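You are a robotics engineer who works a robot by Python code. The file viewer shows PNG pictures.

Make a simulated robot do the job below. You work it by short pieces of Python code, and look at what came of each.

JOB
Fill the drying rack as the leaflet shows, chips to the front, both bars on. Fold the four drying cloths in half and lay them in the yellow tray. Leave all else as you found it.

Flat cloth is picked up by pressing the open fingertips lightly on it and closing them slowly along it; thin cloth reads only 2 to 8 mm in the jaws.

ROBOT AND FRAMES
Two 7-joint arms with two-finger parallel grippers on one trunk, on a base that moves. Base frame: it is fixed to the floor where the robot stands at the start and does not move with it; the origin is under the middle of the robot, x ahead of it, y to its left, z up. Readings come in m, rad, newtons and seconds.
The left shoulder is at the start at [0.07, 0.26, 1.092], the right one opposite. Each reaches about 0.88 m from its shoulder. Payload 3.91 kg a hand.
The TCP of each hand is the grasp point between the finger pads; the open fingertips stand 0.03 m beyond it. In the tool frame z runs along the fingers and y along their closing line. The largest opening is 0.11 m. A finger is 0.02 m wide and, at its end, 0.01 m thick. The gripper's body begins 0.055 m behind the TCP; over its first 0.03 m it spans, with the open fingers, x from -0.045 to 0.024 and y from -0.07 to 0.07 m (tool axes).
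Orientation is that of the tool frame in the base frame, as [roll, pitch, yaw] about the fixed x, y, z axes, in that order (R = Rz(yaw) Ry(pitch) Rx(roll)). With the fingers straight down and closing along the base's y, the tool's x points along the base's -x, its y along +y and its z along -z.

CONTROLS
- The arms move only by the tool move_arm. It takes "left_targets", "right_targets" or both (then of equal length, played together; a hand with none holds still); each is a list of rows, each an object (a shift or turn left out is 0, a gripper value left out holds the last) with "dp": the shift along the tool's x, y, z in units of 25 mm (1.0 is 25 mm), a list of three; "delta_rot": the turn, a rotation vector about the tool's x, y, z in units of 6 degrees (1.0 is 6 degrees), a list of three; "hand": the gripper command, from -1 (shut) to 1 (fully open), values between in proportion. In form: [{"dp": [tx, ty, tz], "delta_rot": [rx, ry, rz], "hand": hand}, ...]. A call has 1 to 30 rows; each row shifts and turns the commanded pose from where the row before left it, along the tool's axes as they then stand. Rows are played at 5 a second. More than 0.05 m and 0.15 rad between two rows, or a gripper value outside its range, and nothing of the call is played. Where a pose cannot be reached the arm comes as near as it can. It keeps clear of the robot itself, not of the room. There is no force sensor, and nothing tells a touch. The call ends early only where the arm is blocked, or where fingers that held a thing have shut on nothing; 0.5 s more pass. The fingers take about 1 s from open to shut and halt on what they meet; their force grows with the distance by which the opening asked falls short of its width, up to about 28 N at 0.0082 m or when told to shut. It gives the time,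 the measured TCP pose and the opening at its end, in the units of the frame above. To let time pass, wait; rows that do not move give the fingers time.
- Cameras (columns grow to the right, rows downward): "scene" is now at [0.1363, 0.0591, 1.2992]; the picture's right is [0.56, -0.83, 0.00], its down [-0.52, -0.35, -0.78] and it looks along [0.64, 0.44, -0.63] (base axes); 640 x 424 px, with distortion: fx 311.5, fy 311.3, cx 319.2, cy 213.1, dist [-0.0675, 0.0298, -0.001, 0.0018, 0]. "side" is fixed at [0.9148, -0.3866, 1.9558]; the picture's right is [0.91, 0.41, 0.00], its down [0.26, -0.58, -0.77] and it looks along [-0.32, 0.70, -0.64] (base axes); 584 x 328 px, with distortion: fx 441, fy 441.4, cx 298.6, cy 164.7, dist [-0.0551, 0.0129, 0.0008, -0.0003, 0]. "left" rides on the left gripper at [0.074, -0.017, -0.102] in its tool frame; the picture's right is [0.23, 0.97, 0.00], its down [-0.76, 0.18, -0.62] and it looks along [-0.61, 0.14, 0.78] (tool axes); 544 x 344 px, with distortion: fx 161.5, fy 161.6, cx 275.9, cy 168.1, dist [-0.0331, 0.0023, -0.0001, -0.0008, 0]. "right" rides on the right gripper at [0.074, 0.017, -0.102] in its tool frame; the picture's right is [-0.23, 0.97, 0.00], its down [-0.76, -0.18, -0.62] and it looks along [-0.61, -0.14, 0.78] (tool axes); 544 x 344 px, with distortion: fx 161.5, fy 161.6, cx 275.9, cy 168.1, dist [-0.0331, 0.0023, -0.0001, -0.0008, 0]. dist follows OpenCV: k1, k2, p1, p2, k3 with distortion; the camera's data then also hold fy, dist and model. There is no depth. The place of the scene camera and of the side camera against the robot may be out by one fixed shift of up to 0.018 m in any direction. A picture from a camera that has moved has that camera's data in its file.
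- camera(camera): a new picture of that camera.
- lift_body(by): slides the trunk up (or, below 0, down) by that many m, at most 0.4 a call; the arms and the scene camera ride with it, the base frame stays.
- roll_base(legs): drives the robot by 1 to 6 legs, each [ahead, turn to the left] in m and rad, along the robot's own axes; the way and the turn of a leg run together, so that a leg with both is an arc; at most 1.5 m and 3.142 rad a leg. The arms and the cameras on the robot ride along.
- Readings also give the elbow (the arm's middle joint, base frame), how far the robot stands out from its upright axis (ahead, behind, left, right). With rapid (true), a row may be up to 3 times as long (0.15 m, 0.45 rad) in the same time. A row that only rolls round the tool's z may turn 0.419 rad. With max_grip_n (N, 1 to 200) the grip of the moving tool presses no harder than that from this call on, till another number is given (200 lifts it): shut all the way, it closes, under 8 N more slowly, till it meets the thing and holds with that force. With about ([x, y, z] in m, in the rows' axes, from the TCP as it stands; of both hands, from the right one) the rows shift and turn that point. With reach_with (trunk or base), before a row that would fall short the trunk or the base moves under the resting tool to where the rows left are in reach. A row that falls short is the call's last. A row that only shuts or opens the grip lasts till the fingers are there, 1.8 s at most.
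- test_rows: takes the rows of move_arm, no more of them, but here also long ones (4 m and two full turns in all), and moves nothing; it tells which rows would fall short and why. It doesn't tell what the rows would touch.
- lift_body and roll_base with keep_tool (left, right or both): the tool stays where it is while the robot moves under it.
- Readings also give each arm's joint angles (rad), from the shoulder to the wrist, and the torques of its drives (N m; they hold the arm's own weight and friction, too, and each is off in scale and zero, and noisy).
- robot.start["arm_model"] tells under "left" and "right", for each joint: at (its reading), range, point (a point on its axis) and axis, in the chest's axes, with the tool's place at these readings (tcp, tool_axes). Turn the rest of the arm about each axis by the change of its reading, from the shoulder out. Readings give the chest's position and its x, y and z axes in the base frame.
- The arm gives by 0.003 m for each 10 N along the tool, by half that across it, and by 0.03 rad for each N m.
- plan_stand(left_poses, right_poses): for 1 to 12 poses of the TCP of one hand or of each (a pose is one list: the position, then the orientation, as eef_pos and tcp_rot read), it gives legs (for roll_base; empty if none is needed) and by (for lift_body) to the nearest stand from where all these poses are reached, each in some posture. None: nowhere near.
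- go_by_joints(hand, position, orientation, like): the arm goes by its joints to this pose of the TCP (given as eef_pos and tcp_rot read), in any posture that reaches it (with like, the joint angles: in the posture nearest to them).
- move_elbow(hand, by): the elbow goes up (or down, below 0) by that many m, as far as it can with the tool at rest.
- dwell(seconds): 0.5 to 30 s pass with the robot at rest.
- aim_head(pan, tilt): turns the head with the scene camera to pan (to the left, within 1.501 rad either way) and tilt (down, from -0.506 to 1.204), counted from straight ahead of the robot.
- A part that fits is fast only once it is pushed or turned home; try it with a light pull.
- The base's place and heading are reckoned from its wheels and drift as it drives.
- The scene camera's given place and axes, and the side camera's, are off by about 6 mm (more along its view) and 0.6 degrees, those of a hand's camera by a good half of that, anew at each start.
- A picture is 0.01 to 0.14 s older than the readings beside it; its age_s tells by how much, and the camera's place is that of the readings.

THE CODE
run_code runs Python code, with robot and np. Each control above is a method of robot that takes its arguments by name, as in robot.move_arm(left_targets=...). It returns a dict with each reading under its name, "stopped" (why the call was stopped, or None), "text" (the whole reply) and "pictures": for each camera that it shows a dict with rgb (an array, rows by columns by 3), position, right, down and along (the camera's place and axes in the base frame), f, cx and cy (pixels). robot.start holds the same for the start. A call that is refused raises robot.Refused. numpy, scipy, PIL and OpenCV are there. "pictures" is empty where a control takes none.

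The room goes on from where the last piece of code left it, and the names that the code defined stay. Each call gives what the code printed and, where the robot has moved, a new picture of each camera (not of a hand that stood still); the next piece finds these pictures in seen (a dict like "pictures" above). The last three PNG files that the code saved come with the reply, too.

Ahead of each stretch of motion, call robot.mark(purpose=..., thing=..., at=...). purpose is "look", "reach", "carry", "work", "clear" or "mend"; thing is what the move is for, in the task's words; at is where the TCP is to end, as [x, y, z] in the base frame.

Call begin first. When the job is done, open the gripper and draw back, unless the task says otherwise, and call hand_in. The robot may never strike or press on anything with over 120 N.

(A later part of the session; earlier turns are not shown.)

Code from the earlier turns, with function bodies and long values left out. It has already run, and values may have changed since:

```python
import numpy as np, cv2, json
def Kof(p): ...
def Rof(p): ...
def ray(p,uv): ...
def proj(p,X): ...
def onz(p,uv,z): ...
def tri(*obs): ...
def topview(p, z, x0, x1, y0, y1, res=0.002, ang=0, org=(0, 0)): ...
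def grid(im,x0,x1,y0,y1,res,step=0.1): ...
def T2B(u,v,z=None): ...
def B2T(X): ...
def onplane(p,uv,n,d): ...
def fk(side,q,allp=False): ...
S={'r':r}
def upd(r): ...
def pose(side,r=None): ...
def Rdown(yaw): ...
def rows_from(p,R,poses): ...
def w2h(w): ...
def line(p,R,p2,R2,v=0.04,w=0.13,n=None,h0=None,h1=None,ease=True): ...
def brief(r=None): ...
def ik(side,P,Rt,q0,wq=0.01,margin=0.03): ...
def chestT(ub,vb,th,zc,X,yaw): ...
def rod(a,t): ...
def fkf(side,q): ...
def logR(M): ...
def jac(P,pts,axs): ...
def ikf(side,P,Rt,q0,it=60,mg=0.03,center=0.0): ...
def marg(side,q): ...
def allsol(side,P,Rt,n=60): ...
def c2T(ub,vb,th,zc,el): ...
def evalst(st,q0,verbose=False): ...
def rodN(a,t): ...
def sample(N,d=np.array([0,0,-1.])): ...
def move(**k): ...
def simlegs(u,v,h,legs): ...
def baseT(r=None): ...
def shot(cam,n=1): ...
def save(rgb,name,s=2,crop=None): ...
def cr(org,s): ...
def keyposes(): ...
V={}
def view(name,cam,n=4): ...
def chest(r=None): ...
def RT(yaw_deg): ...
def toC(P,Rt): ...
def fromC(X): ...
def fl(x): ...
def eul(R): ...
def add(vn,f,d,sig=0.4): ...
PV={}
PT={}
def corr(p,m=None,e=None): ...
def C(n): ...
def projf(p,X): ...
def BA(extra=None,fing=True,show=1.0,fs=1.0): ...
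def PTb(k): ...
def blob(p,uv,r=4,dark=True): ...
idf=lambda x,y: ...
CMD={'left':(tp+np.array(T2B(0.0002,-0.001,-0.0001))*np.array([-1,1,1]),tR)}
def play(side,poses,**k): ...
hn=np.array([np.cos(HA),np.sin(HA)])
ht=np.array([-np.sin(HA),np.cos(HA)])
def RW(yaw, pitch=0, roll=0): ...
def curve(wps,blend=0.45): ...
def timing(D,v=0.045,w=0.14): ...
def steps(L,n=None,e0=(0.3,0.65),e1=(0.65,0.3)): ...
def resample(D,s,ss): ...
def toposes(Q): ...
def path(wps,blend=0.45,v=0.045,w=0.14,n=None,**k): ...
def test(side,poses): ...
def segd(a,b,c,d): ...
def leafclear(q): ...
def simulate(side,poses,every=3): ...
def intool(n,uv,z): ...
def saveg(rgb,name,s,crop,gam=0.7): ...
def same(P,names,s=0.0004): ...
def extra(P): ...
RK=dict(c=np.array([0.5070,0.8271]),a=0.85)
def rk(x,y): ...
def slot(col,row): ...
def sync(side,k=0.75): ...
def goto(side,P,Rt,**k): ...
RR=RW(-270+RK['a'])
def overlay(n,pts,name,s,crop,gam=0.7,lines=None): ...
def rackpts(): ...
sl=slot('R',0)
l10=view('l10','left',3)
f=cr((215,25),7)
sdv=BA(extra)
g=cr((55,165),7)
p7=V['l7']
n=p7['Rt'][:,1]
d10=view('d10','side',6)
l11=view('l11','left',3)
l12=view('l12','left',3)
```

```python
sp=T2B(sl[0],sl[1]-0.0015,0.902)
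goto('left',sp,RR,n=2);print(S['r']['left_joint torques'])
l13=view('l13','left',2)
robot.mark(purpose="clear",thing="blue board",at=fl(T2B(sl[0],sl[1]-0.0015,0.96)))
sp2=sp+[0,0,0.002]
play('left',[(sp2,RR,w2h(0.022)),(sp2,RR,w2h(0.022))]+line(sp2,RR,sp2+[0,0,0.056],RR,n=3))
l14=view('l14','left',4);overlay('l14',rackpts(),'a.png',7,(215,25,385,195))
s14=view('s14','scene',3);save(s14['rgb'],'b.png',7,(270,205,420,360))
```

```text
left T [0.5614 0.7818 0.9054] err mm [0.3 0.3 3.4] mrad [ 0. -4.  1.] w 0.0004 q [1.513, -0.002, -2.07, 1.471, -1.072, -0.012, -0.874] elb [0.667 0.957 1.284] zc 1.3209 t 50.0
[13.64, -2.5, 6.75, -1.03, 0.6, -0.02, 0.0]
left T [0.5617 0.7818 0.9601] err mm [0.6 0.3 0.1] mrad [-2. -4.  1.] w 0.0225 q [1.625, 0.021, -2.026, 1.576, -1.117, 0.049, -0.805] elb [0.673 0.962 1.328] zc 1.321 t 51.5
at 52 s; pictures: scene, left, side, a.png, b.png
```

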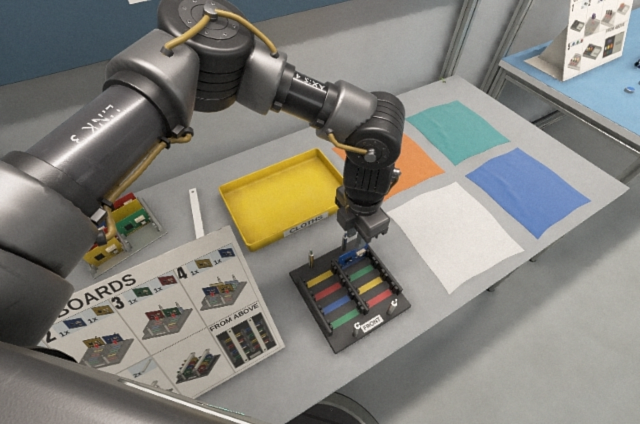

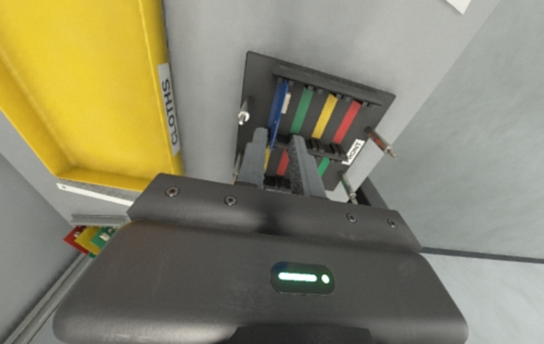

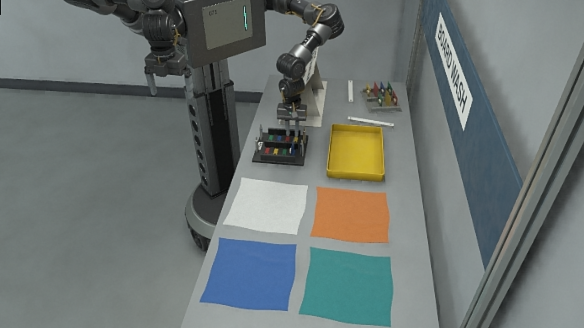

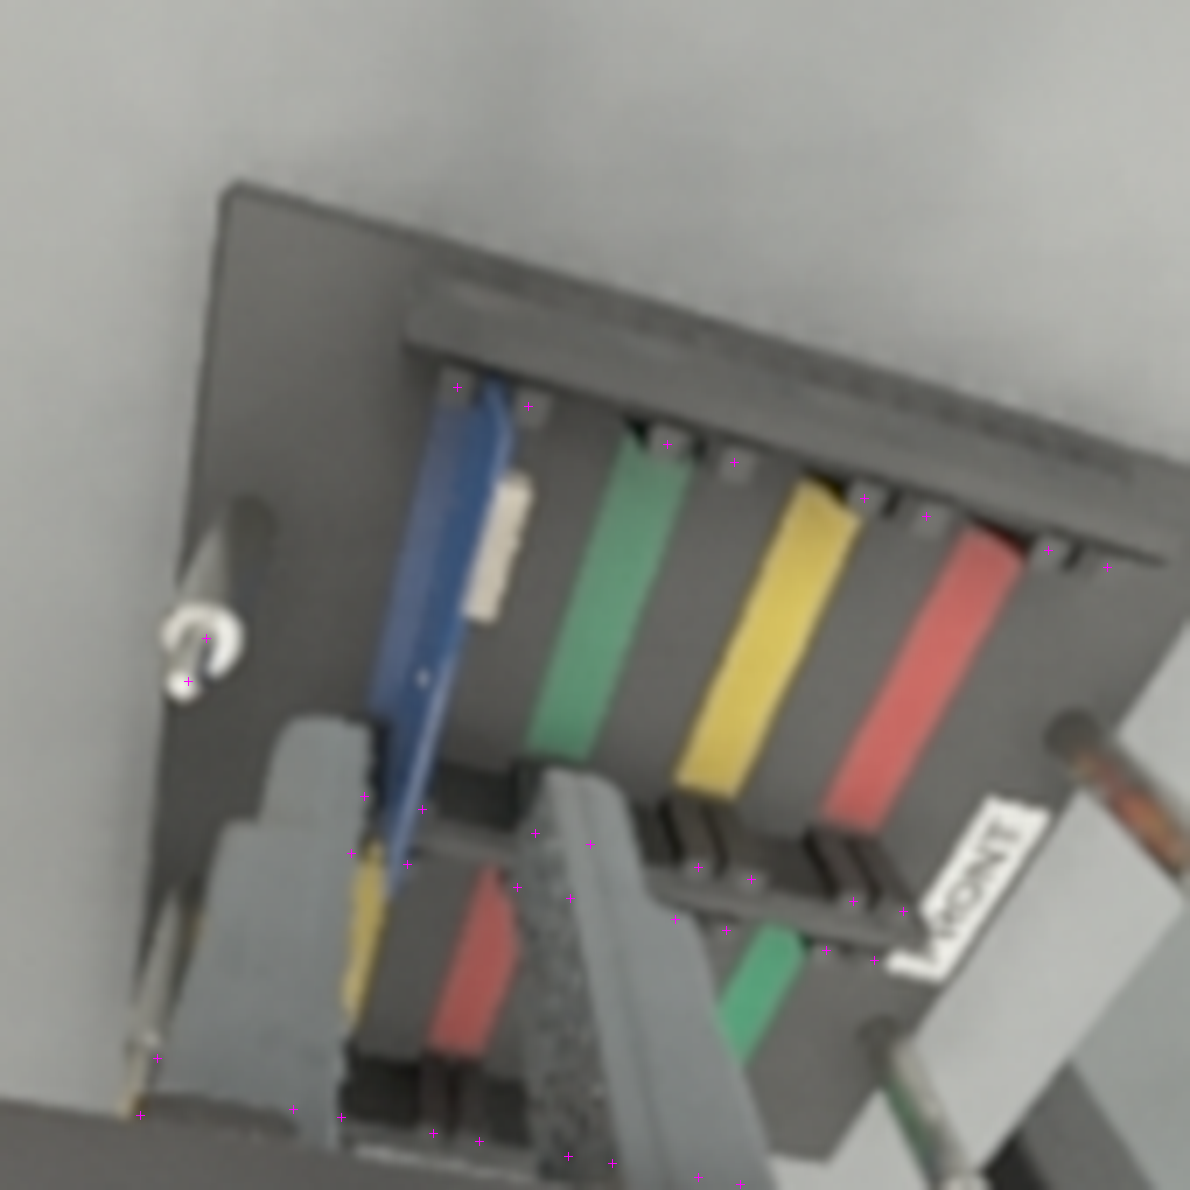

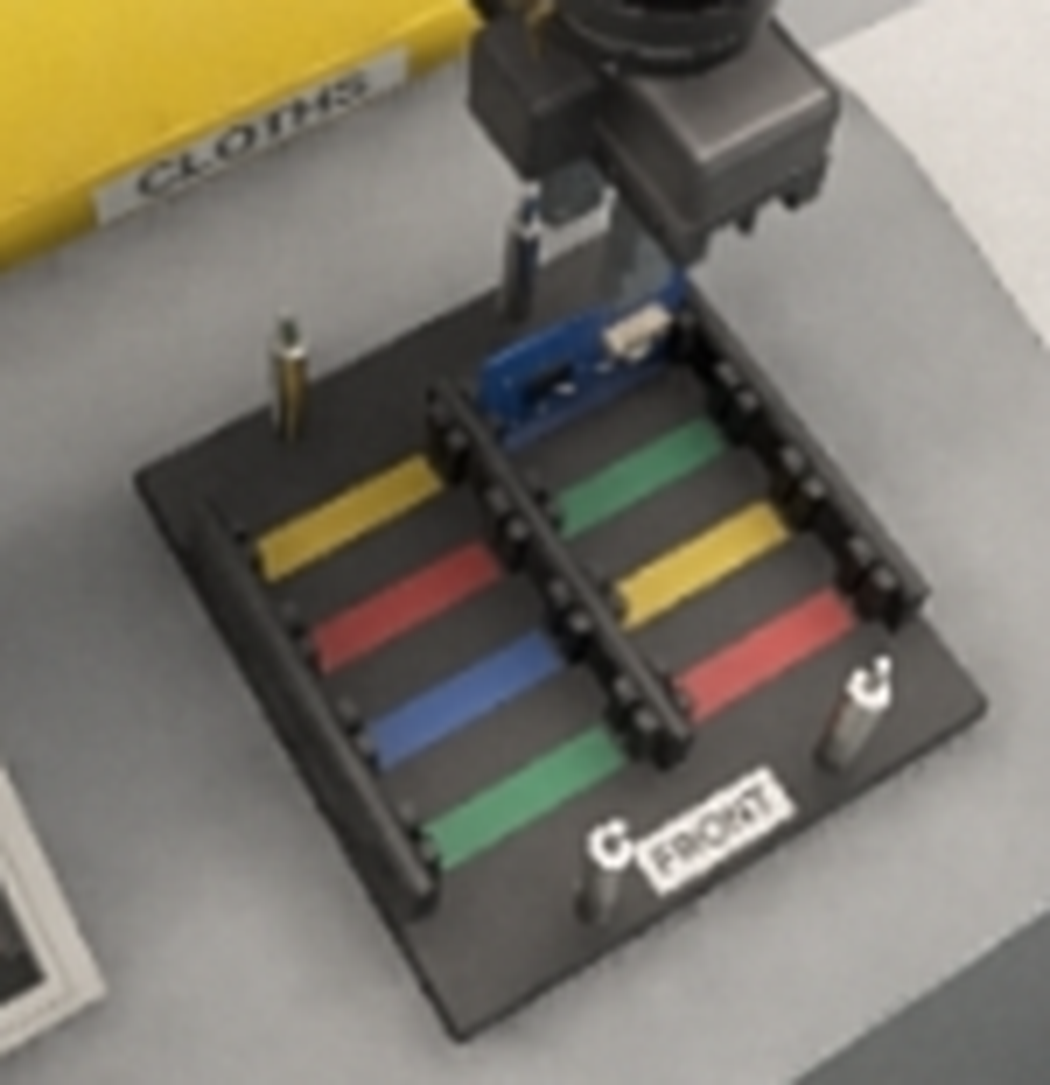

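```python
f=cr((215,25),7);g=cr((270,205),7)
for z in (0.886,0.888,0.890,0.892):
    A=B2T(onz(C('l14'),f(510,430),z));B=B2T(onz(C('l14'),f(391,892),z));print(z,A,B,np.linalg.norm(A-B))
print(B2T(tri((C('l14'),f(391,892)),(C('s14'),g(480,363)))[0]),B2T(tri((C('l14'),f(510,430)),(C('s14'),g(688,272)))[0]))
# holder model
for k in ('L1r','L2r','L3r','L4r','L3l','L4l','R1l','R2l','R3l','R4l','R1r','R2r','R3r','R4r'):
    X=B2T(PT[k]);print(k,(X[:2]@hn).round(4),(X[:2]@ht).round(4))
saveg(l14['rgb'],'a.png',16,(262,68,312,158))
```

```text
0.886 [0.5608 0.7436 0.886 ] [0.5595 0.824  0.886 ] 0.08036312806763429
0.888 [0.561  0.7433 0.888 ] [0.5598 0.8227 0.888 ] 0.07944604254387523
0.89 [0.5612 0.7429 0.89  ] [0.56   0.8214 0.89  ] 0.07852895702011606
0.892 [0.5615 0.7425 0.892 ] [0.5603 0.8201 0.892 ] 0.07761187149635712
[0.561  0.8234 0.8883] [0.5601 0.7443 0.8817]
L1r 1.1331 1.0332
L2r 1.1733 1.0335
L3r 1.2049 1.0335
L4r 1.2406 1.0334
L3l 1.2044 1.1121
L4l 1.2404 1.1124
R1l 1.1378 1.0226
R2l 1.1689 1.0228
R3l 1.2097 1.023
R4l 1.2406 1.0229
R1r 1.1382 0.9436
R2r 1.1691 0.9439
R3r 1.2096 0.944
R4r 1.2405 0.9442
at 52 s; pictures: a.png
```

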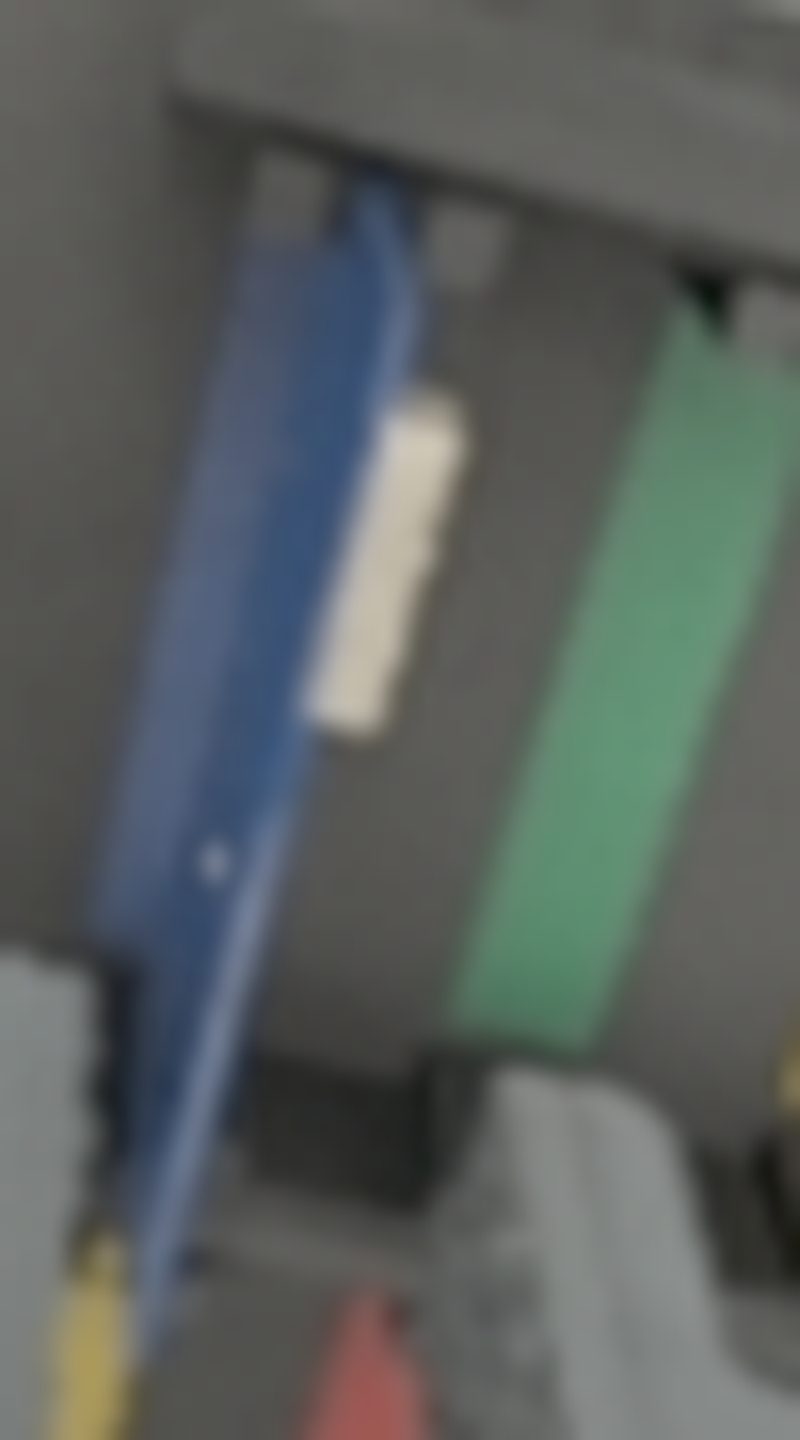

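```python
HN=[1.1356,1.1713,1.2072,1.243];HT={'L':1.0729,'R':0.9835}
def hold(k): return HN[int(k[1])-1]*hn+HT[k[0]]*ht
def cur(yaw): return [*B2T(CMD['left'][0]),yaw,0,0]
h=hold('L1');y0=-270+RK['a']
robot.mark(purpose="reach",thing="yellow board",at=fl(T2B(*h,0.8985)))
ps=path([cur(y0),[0.80,0.88,0.985,-265,0,0],[h[0],h[1]-0.02,0.975,-257,0,0],[h[0],h[1],0.932,-257,0,0]],blend=[0.45,0.04])
test('left',ps);play('left',ps)
l15=view('l15','left',4)
overlay('l15',[PT[k] for k in PT if k[0] in 'LRhb'],'a.png',5,(130,0,400,215),gam=0.85)
```

```text
18 every row is in reach
left T [0.865  1.3    0.9315] err mm [-0.1 -0.9 -0.5] mrad [-2. -2.  5.] w 0.0225 q [1.637, 1.44, -2.126, 1.651, -1.08, -0.031, -1.943] elb [0.727 1.454 1.309] zc 1.3203 t 56.3
at 56 s; pictures: scene, left, side, a.png
```

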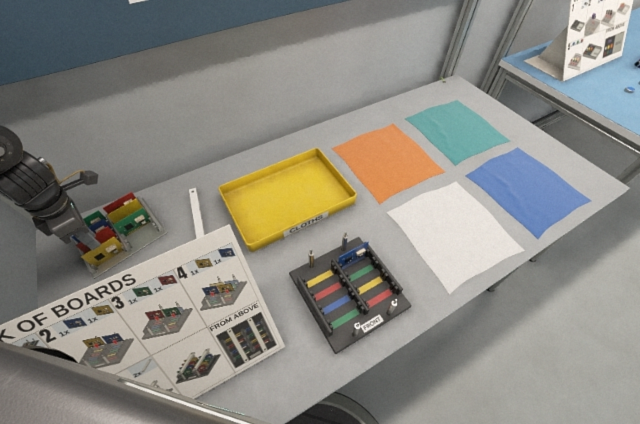

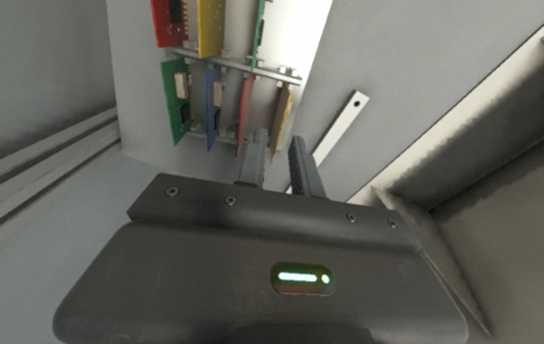

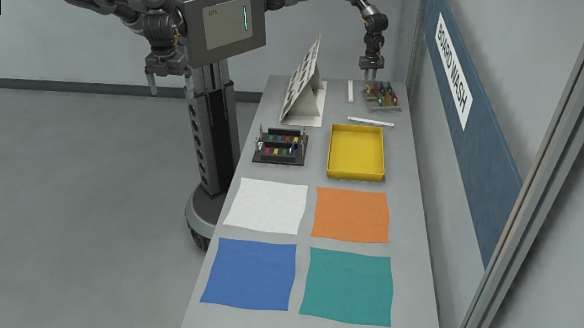

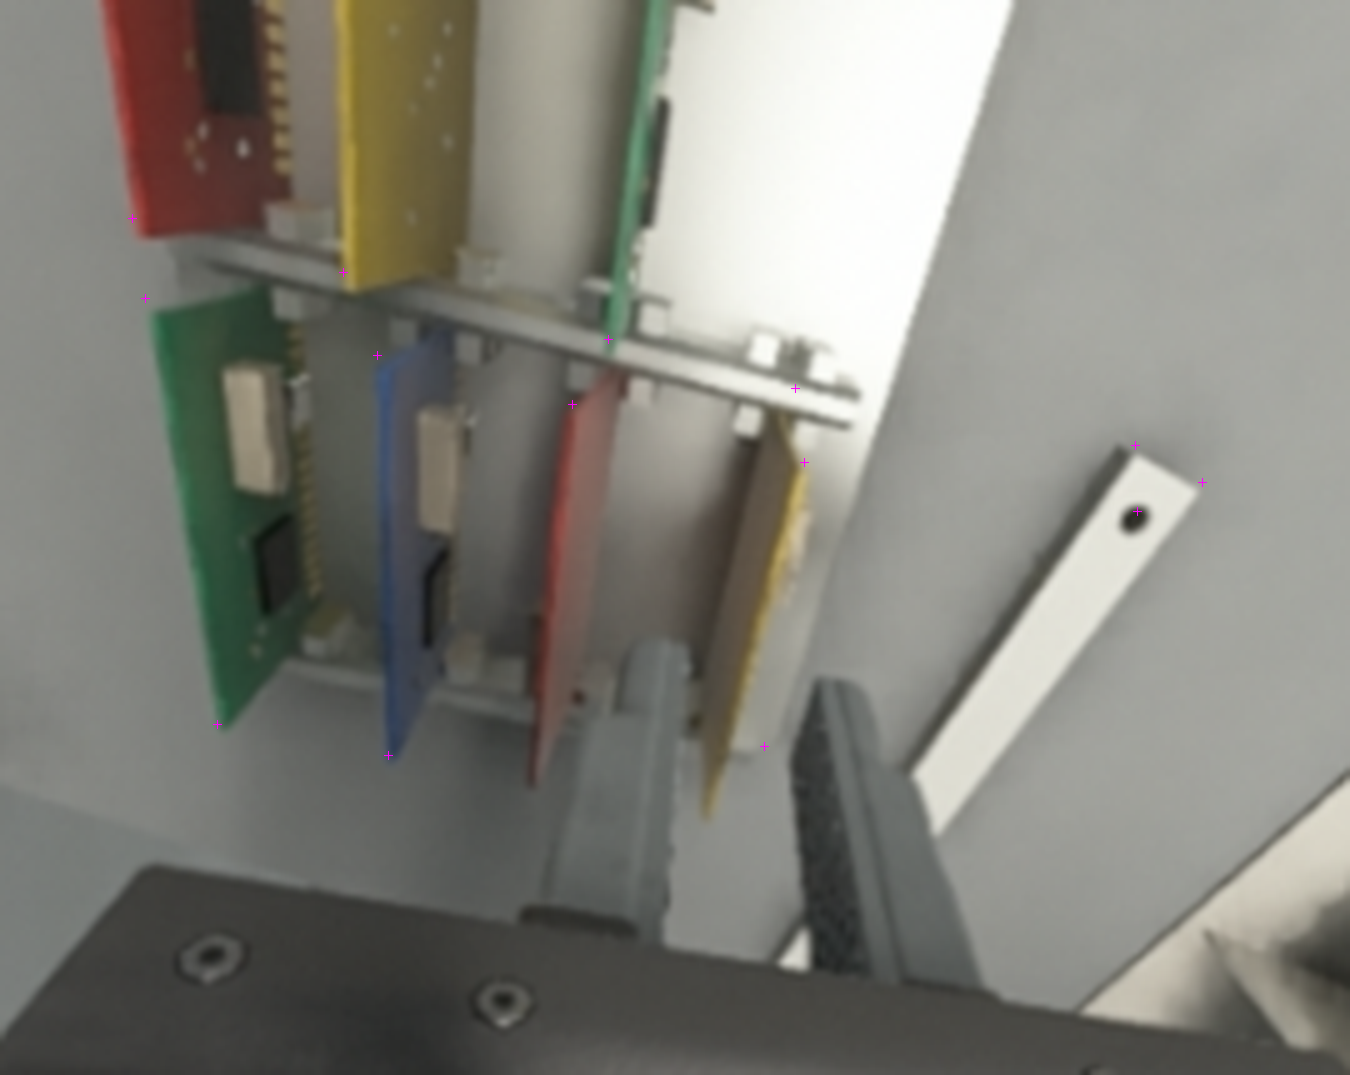

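```python
f=cr((130,0),5)
add('l15',f,{'R4l':(140,238),'R3l':(348,292),'R2l':(610,355),'L4r':(155,312),'L4l':(224,733),'L3r':(381,366),'L3l':(391,767),'L2r':(574,410),'L2l':(533,790),'L1r':(802,472),'L1l':(706,822),'b1c2':(1135,450),'b1c1':(1203,490)},0.45)
add('l15',idf,{'b1a':blob(l15,f(1134,519),5)},0.2)
a=cr((215,25),7)
add('l14',a,{'rR0':(456,386),'rR1':(534,408),'rR2':(668,442),'rR3':(738,463),'rR4':(868,498),'rR5':(930,517),'rR6':(1052,550),'sBR':(203,638),'pBR':(183,687),'kBR':(227,180),'aBR':(992,797),'aFR':(1052,812),'aFL':(940,983),'aBL':(884,967),'kFL':(830,1163)},0.5)
sdv=BA(extra)
for k in ('L1r','L2r','L3r','L4r','L1l','L2l','L3l','L4l','R1l','R2l','R3l','R4l','R1r','R2r','R3r','R4r'):
    X=B2T(PT[k]);print(k,(X[:2]@hn).round(4),(X[:2]@ht).round(4),X[2].round(4))
for k in ['rR%d'%i for i in range(8)]+['sBR','sFR','sBL','sFL','pBR','pFR','pBL','pFL','aBR','hFR','b1a','b2a','b2b']:print(k,B2T(PT[k]),(sdv[k]*1000).round(1))
print(intool('l7',cr((200,0),5)(461,524),0.016),intool('l7',cr((200,0),5)(435,430),0.076));print(PV['l15'],PV['l6'])
```

```text
rms px 0.33 fing [[0.8, 0.2], [0.5, 2.3], [-0.6, -0.4], [-0.6, 1.1], [1.8, -0.1], [-0.7, -0.8], [-0.8, 0.3], [-0.1, -0.0]]
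left [-0.0022  0.001   0.0007 -0.0076  0.0058 -0.0033] +- [0.0003 0.0005 0.0008 0.0017 0.0012 0.0015]
scene [-0.0039 -0.0029 -0.0019  0.0066  0.0045 -0.0017] +- [0.0027 0.0029 0.0018 0.0039 0.0035 0.002 ]
big [('l4', 'pBL', [0.4, -1.2]), ('l4', 'kBL', [-1.4, 0.5]), ('l5', 'pBR', [0.6, -1.4]), ('l7', 'L2r', [1.6, 0.0]), ('l8', 'rR0', [-1.1, 0.4])]
L1r 1.1329 1.0339 0.8842
L2r 1.1732 1.0341 0.8841
L3r 1.2047 1.0343 0.8841
L4r 1.2401 1.0343 0.8843
L1l 1.1329 1.113 0.8843
L2l 1.1729 1.1131 0.8843
L3l 1.2039 1.1132 0.8844
L4l 1.2397 1.1134 0.8844
R1l 1.1375 1.0233 0.8843
R2l 1.1685 1.0237 0.8844
R3l 1.2092 1.0241 0.8846
R4l 1.2402 1.024 0.8843
R1r 1.138 0.9444 0.8843
R2r 1.1689 0.9447 0.8843
R3r 1.2095 0.9449 0.8842
R4r 1.2403 0.9452 0.8842
rR0 [0.5678 0.7439 0.8584] [0.5 0.5 1.2]
rR1 [0.5552 0.744  0.8584] [0.5 0.5 1.2]
rR2 [0.5316 0.7435 0.8583] [0.6 0.5 1.2]
rR3 [0.5193 0.7436 0.8584] [0.6 0.5 1.2]
rR4 [0.4953 0.743  0.8582] [0.7 0.5 1.2]
rR5 [0.4831 0.743  0.8583] [0.7 0.5 1.2]
rR6 [0.4591 0.7426 0.8583] [0.8 0.5 1.2]
rR7 [0.4478 0.7429 0.8582] [0.9 0.6 1.2]
sBR [0.5993 0.7838 0.8885] [0.4 0.6 1.2]
sFR [0.4149 0.781  0.8888] [1.  0.8 1.2]
sBL [0.5974 0.8731 0.8883] [0.8 0.9 1.2]
sFL [0.4143 0.871  0.8886] [0.9 0.9 1.2]
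pBR [0.5997 0.7838 0.9056] [0.4 0.5 1. ]
pFR [0.4161 0.7795 0.9055] [0.9 0.8 1.1]
pBL [0.5985 0.8722 0.9056] [0.6 0.9 1.1]
pFL [0.4146 0.8701 0.9055] [0.9 0.9 1.1]
aBR [0.4216 0.8005 0.8276] [0.8 0.6 1.2]
hFR [0.873  1.156  0.8229] [0.6 0.7 1.5]
b1a [0.7826 1.244  0.8302] [0.4 0.4 1.1]
b2a [0.7869 1.0858 0.8301] [0.4 0.8 1.1]
b2b [0.9678 1.0574 0.8302] [0.8 0.7 1.1]
[0.0396 0.0006 0.016 ] [0.0394 0.0002 0.076 ]
[ 0.0002 -0.0003  0.0002 -0.0005 -0.0003 -0.0007] [-0.0004  0.0002 -0.0001  0.0002 -0.0003  0.0001]
at 56 s; pictures: none, as the robot has not moved
```

```python
HN=[1.1353,1.1709,1.2067,1.2426];HT={'L':1.0737,'R':0.9843};RK.update(c=np.array([0.5066,0.8264]),a=0.75)
def grip_board(k,yaw):
    h=hold(k);P=T2B(*h,0.8985);Rr=RW(yaw)
    return play('left',line(*CMD['left'],P,Rr,n=3)+[(P,Rr,-1)])
def carry_board(k,yaw,col,row,name):
    h=hold(k);sl=slot(col,row);y1=-270+RK['a']
    robot.mark(purpose="carry",thing=name,at=fl(T2B(*sl,0.905)))
    up=path([[*h,0.8985,yaw,0,0],[*h,0.962,yaw,0,0]],v=0.03,e0=(0.4,),e1=())
    rest=path([[*h,0.962,yaw,0,0],[*h,0.99,yaw,0,0],[0.83,min(sl[1]+0.06,0.9),1.0,yaw+(y1-yaw)*0.62,0,0],[*sl,1.003,y1,0,0],[*sl,0.939,y1,0,0]],blend=[0.025,0.45,0.022],v=0.048,w=0.147,e0=(0.75,),e1=(0.6,0.3))
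    return up+rest
grip_board('L1',-257)
ps=carry_board('L1',-257,'L',0,'yellow board');test('left',ps);simulate('left',ps,4)
```

```text
left T [0.8644 1.3005 0.898 ] err mm [-0.3 -1.  -0.5] mrad [ 0. -2.  5.] w 0.0004 q [1.538, 1.396, -2.154, 1.602, -0.956, -0.024, -1.944] elb [0.735 1.442 1.3  ] zc 1.3203 t 57.9
20 every row is in reach
0 [0.865 1.302 0.909] [ 1.57  1.41 -2.14  1.62 -1.   -0.03 -1.95] 0.0 el [0.73 1.45 1.3 ] [np.float64(0.225), np.float64(0.242), np.float64(0.252), np.float64(0.252)]
4 [0.86  1.244 0.991] [ 1.75  1.38 -2.03  1.76 -1.29 -0.02 -1.8 ] 0.0 el [0.74 1.43 1.32] [np.float64(0.238), np.float64(0.273), np.float64(0.264), np.float64(0.246)]
8 [0.844 1.064 0.996] [ 1.69  0.95 -1.99  1.69 -1.24  0.03 -1.5 ] 0.0 el [0.79 1.28 1.34] [np.float64(0.244), np.float64(0.287), np.float64(0.248), np.float64(0.227)]
12 [0.767 0.907 1.   ] [ 1.65  0.55 -1.92  1.59 -1.26  0.06 -1.26] 0.0 el [0.78 1.13 1.34] [np.float64(0.244), np.float64(0.252), np.float64(0.209), np.float64(0.181)]
16 [0.59  0.875 1.003] [ 1.61  0.31 -1.83  1.95 -1.33 -0.06 -0.72] 0.0 el [0.74 1.04 1.33] [np.float64(0.24), np.float64(0.221), np.float64(0.175), np.float64(0.135)]
19 [0.56  0.872 0.939] [ 1.48  0.23 -1.89  1.89 -1.27 -0.19 -0.72] 0.0 el [0.72 1.02 1.28] [np.float64(0.205), np.float64(0.172), np.float64(0.156), np.float64(0.138)]
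at 58 s; pictures: scene, left, side
```

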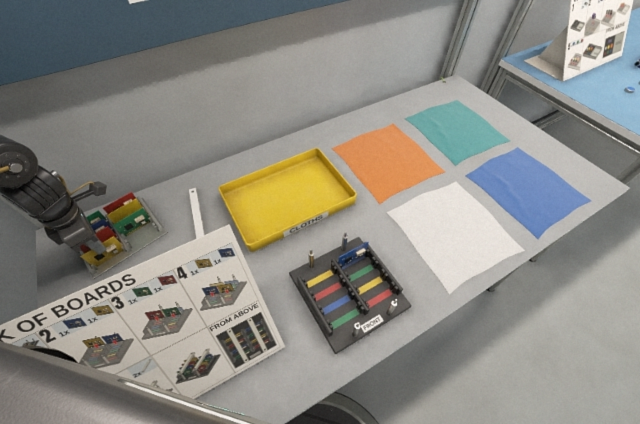

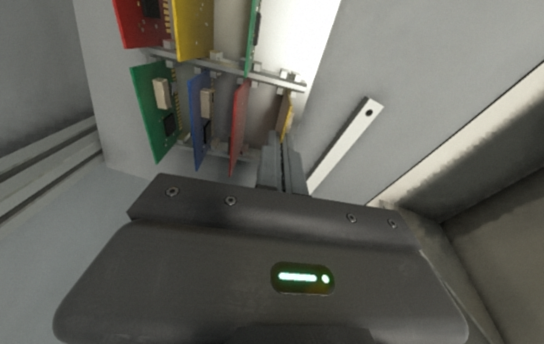

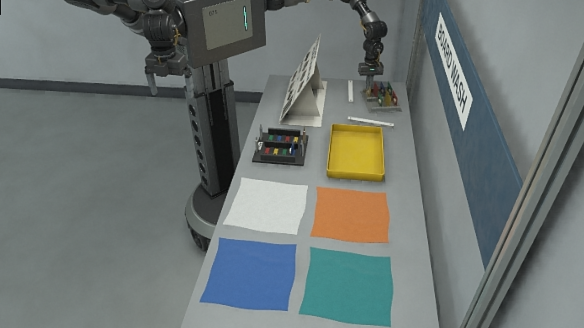

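```python
def carry_board(k,yaw,col,row,name,dv=0.0):
    h=hold(k);sl=slot(col,row)+[0,dv];y1=-270+RK['a']
    robot.mark(purpose="carry",thing=name,at=fl(T2B(*sl,0.905)))
    up=path([[*h,0.8985,yaw,0,0],[*h,0.962,yaw,0,0]],v=0.03,e0=(0.4,),e1=())
    rest=path([[*h,0.962,yaw,0,0],[*h,0.99,yaw,0,0],[0.83,min(sl[1]+0.06,0.9),1.0,yaw+(y1-yaw)*0.62,0,0],[*sl,1.0,y1,0,0],[*sl,0.988,y1,0,0]],blend=[0.025,0.45,0.012],v=0.048,w=0.147,e0=(0.75,),e1=(0.75,0.45))
    down=path([[*sl,0.988,y1,0,0],[*sl,0.939,y1,0,0]],n=3,e0=(),e1=(0.5,))
    return up+rest+down
def inhand_dv(k,yaw):
    # board centre along tool x at the grasp -> shift of the TCP along v at the rack
    a,b=pose('left');x=(b.T@(T2B(*hold(k),a[2])-a))[0];return x
dv=inhand_dv('L1',-257);print('dv',dv)
play('left',carry_board('L1',-257,'L',0,'yellow board',dv));print(leafclear(S['r']['left_joint angles']))
l16=view('l16','left',4)
def boardpts(n,dx=0):
    p=V[n];return [p['tcp']+p['Rt']@np.array([0.0395+dx,0.0003,z]) for z in(0.016,0.076)]
overlay('l16',rackpts()+boardpts('l16',dv),'a.png',7,(215,25,385,195))
```

```text
dv -0.0009380795253752608
left T [0.5598 0.8703 0.9394] err mm [-0.2 -0.8  0.4] mrad [-2. -4. -1.] w 0.0004 q [1.545, 0.204, -1.981, 1.899, -1.183, -0.157, -0.693] elb [0.719 1.014 1.298] zc 1.3197 t 63.2
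[np.float64(0.22), np.float64(0.181), np.float64(0.158), np.float64(0.14)]
at 63 s; pictures: scene, left, side, a.png
```

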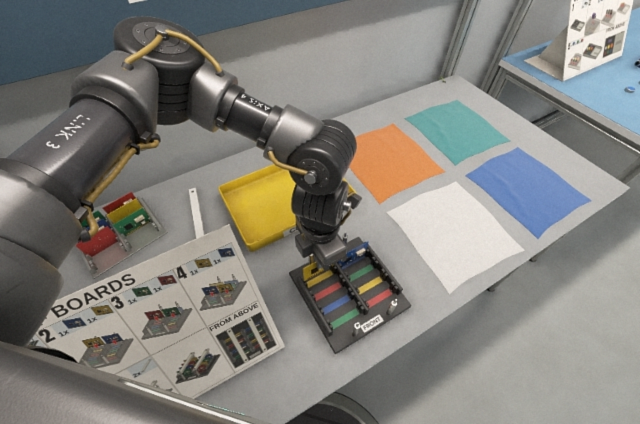

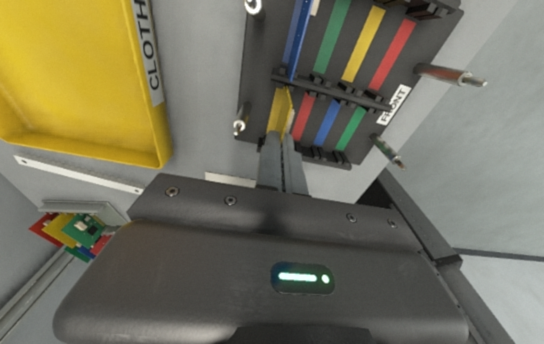

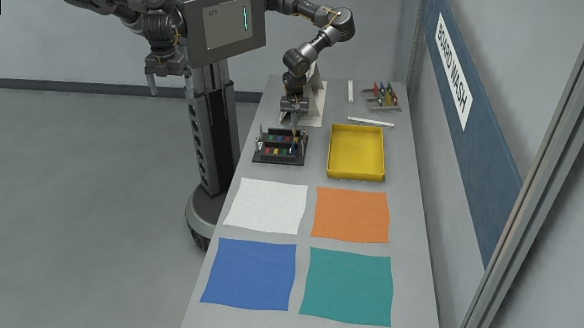

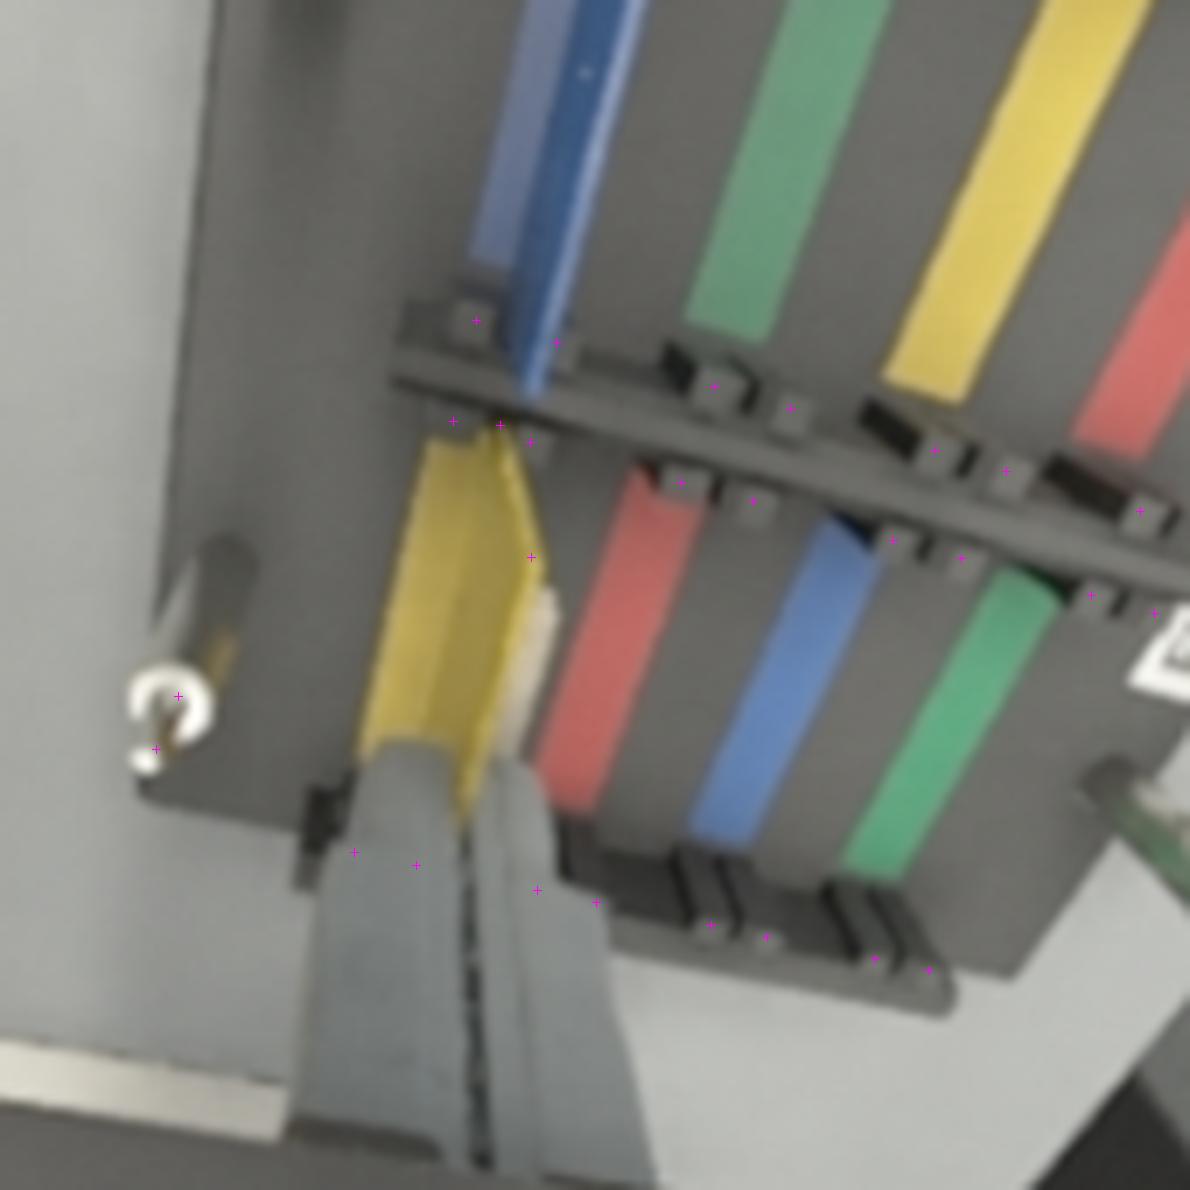

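```python
sl=slot('L',0)+[0,dv+0.0005];RR=RW(-270+RK['a'])
goto('left',T2B(*sl,0.9095),RR,n=5);print(S['r']['left_joint torques'])
robot.mark(purpose="work",thing="yellow board",at=fl(T2B(*sl,0.905)))
goto('left',T2B(*sl,0.901),RR,n=2);print(S['r']['left_joint torques'])
l17=view('l17','left',3)
goto('left',T2B(*sl,0.9070),RR,n=2);print(S['r']['left_joint torques'])
l18=view('l18','left',3)
def shift(a,b,box):
    A=np.asarray(a['rgb'],np.float32).mean(2);B=np.asarray(b['rgb'],np.float32).mean(2);x0,y0,x1,y1=box
    W=np.eye(2,3,dtype=np.float32);W[:,2]=[x0,y0]
    cc,W=cv2.findTransformECC(A[y0:y1,x0:x1],B,W,cv2.MOTION_TRANSLATION,(3,100,1e-6),None,1);return (W[:,2]-[x0,y0]).round(2)
print('label shift',shift(l17,l18,(330,90,420,160)),'board',shift(l17,l18,(280,100,298,128)))
print('board 1 test:',shift(l11,l12,(330,90,420,160)),shift(l11,l12,(280,100,298,128)))
overlay('l18',rackpts()+boardpts('l18',dv),'a.png',7,(215,25,385,195))
```

```text
left T [0.5601 0.8714 0.91  ] err mm [ 0.1 -0.3  0.5] mrad [ 0. -6. -1.] w 0.0004 q [1.487, 0.197, -2.009, 1.845, -1.155, -0.202, -0.738] elb [0.716 1.013 1.275] zc 1.3198 t 64.5
[14.21, -1.34, 8.56, 1.95, 0.4, 0.08, 0.13]
left T [0.5601 0.8712 0.9049] err mm [ 0.1 -0.5  3.9] mrad [-2. -6. -1.] w 0.0004 q [1.475, 0.195, -2.014, 1.833, -1.148, -0.211, -0.749] elb [0.716 1.013 1.271] zc 1.3199 t 65.0
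[12.44, -1.79, 6.22, 1.02, 0.54, 0.18, 0.11]
left T [0.5601 0.8715 0.9062] err mm [ 0.1 -0.2 -0.8] mrad [ 0. -6. -1.] w 0.0004 q [1.478, 0.195, -2.011, 1.84, -1.152, -0.209, -0.744] elb [0.716 1.013 1.272] zc 1.3196 t 65.8
[15.09, -1.17, 8.83, 2.2, 0.38, 0.25, 0.09]
label shift [-0.48 -0.73] board [-0.02  0.02]
board 1 test: [-0.99 -0.94] [ 0.02 -0.01]
at 66 s; pictures: scene, left, side, a.png
```

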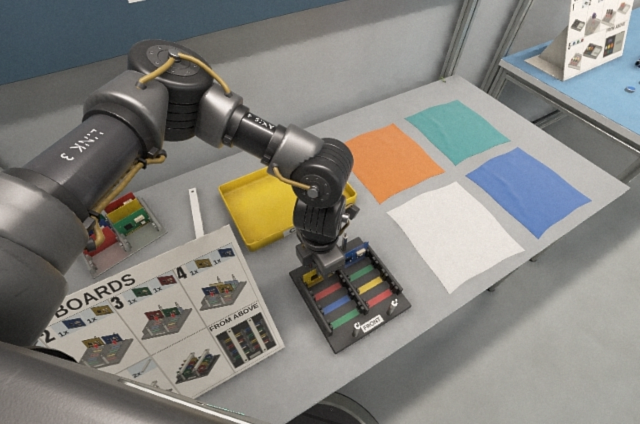

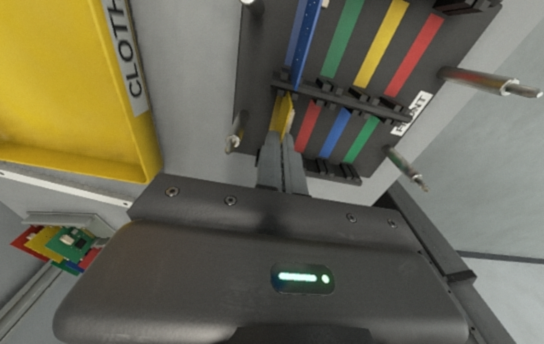

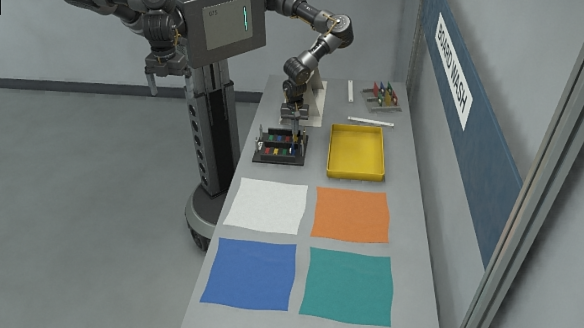

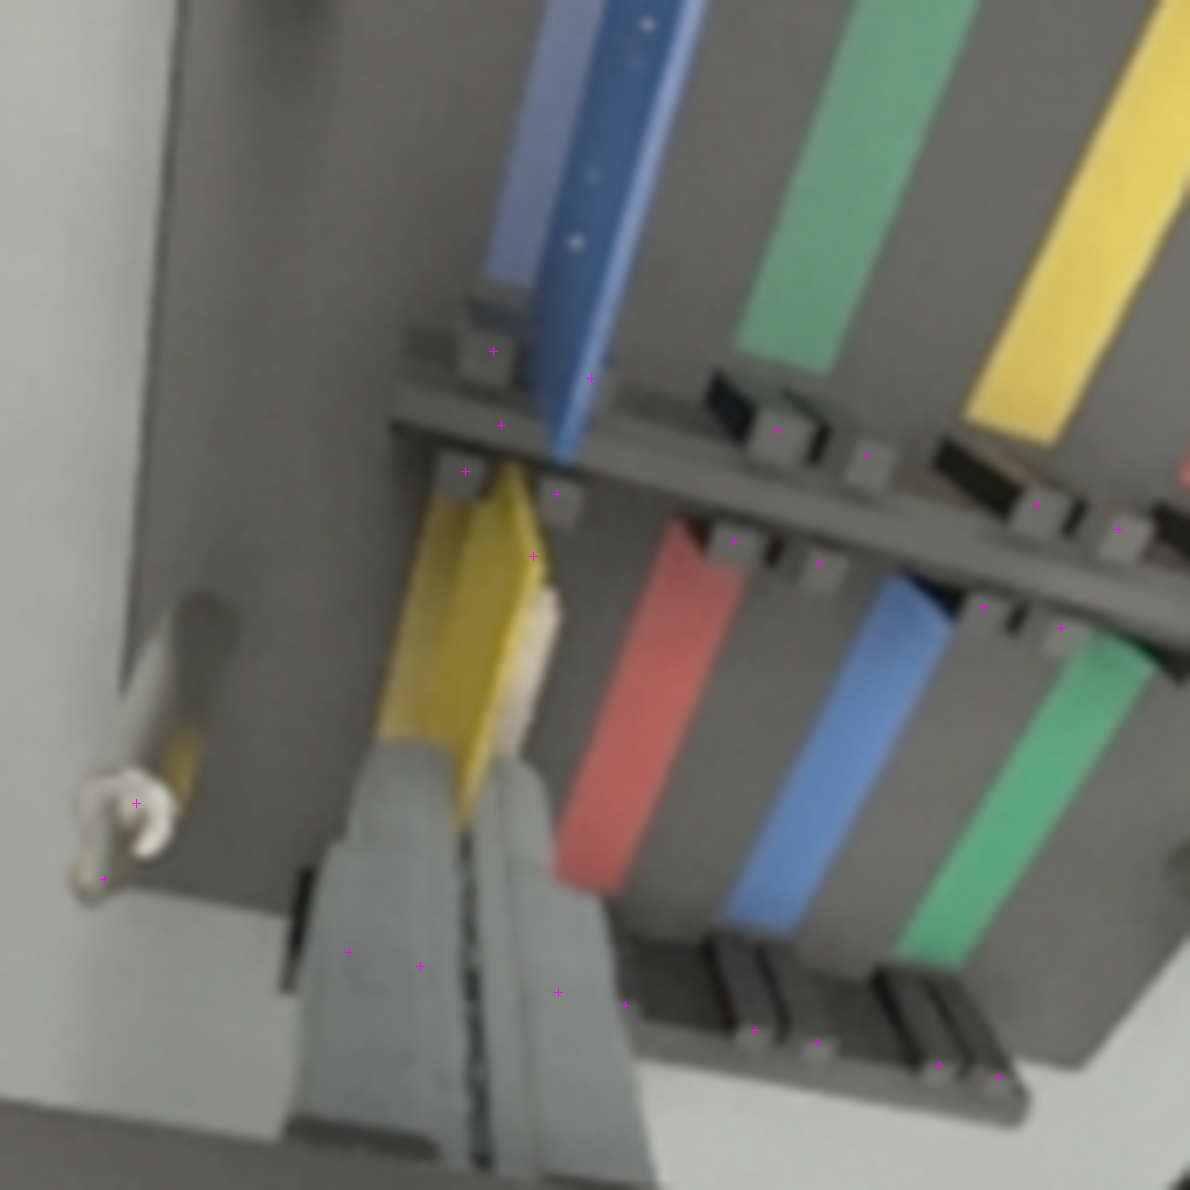

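```python
def release(sl,name):
    robot.mark(purpose="clear",thing=name,at=fl(T2B(*sl,0.96)))
    RR=RW(-270+RK['a']);sp=T2B(*sl,0.9045)
    return [(sp,RR,w2h(0.022)),(sp,RR,w2h(0.022))]
play('left',line(*CMD['left'],T2B(*sl,0.9035),RR,n=1))
play('left',release(sl,'yellow board')+line(T2B(*sl,0.9045),RR,T2B(*sl,0.96),RR,n=3))
l19=view('l19','left',4);overlay('l19',[],'a.png',6,(215,0,425,185))
overlay('l16',[],'b.png',6,(215,0,425,185))
overlay('l16',[],'c.png',6,(380,20,520,185))
```

```text
left T [0.5602 0.8713 0.905 ] err mm [ 0.2 -0.4  1.5] mrad [ 0. -6. -1.] w 0.0004 q [1.475, 0.197, -2.012, 1.833, -1.15, -0.211, -0.749] elb [0.716 1.013 1.271] zc 1.3198 t 66.3
left T [0.5595 0.8711 0.9602] err mm [-0.5 -0.5  0.2] mrad [ 2.  2. -1.] w 0.0214 q [1.585, 0.211, -1.962, 1.934, -1.201, -0.122, -0.667] elb [0.721 1.016 1.314] zc 1.3208 t 68.3
at 68 s; pictures: scene, left, side, a.png, b.png, c.png
```

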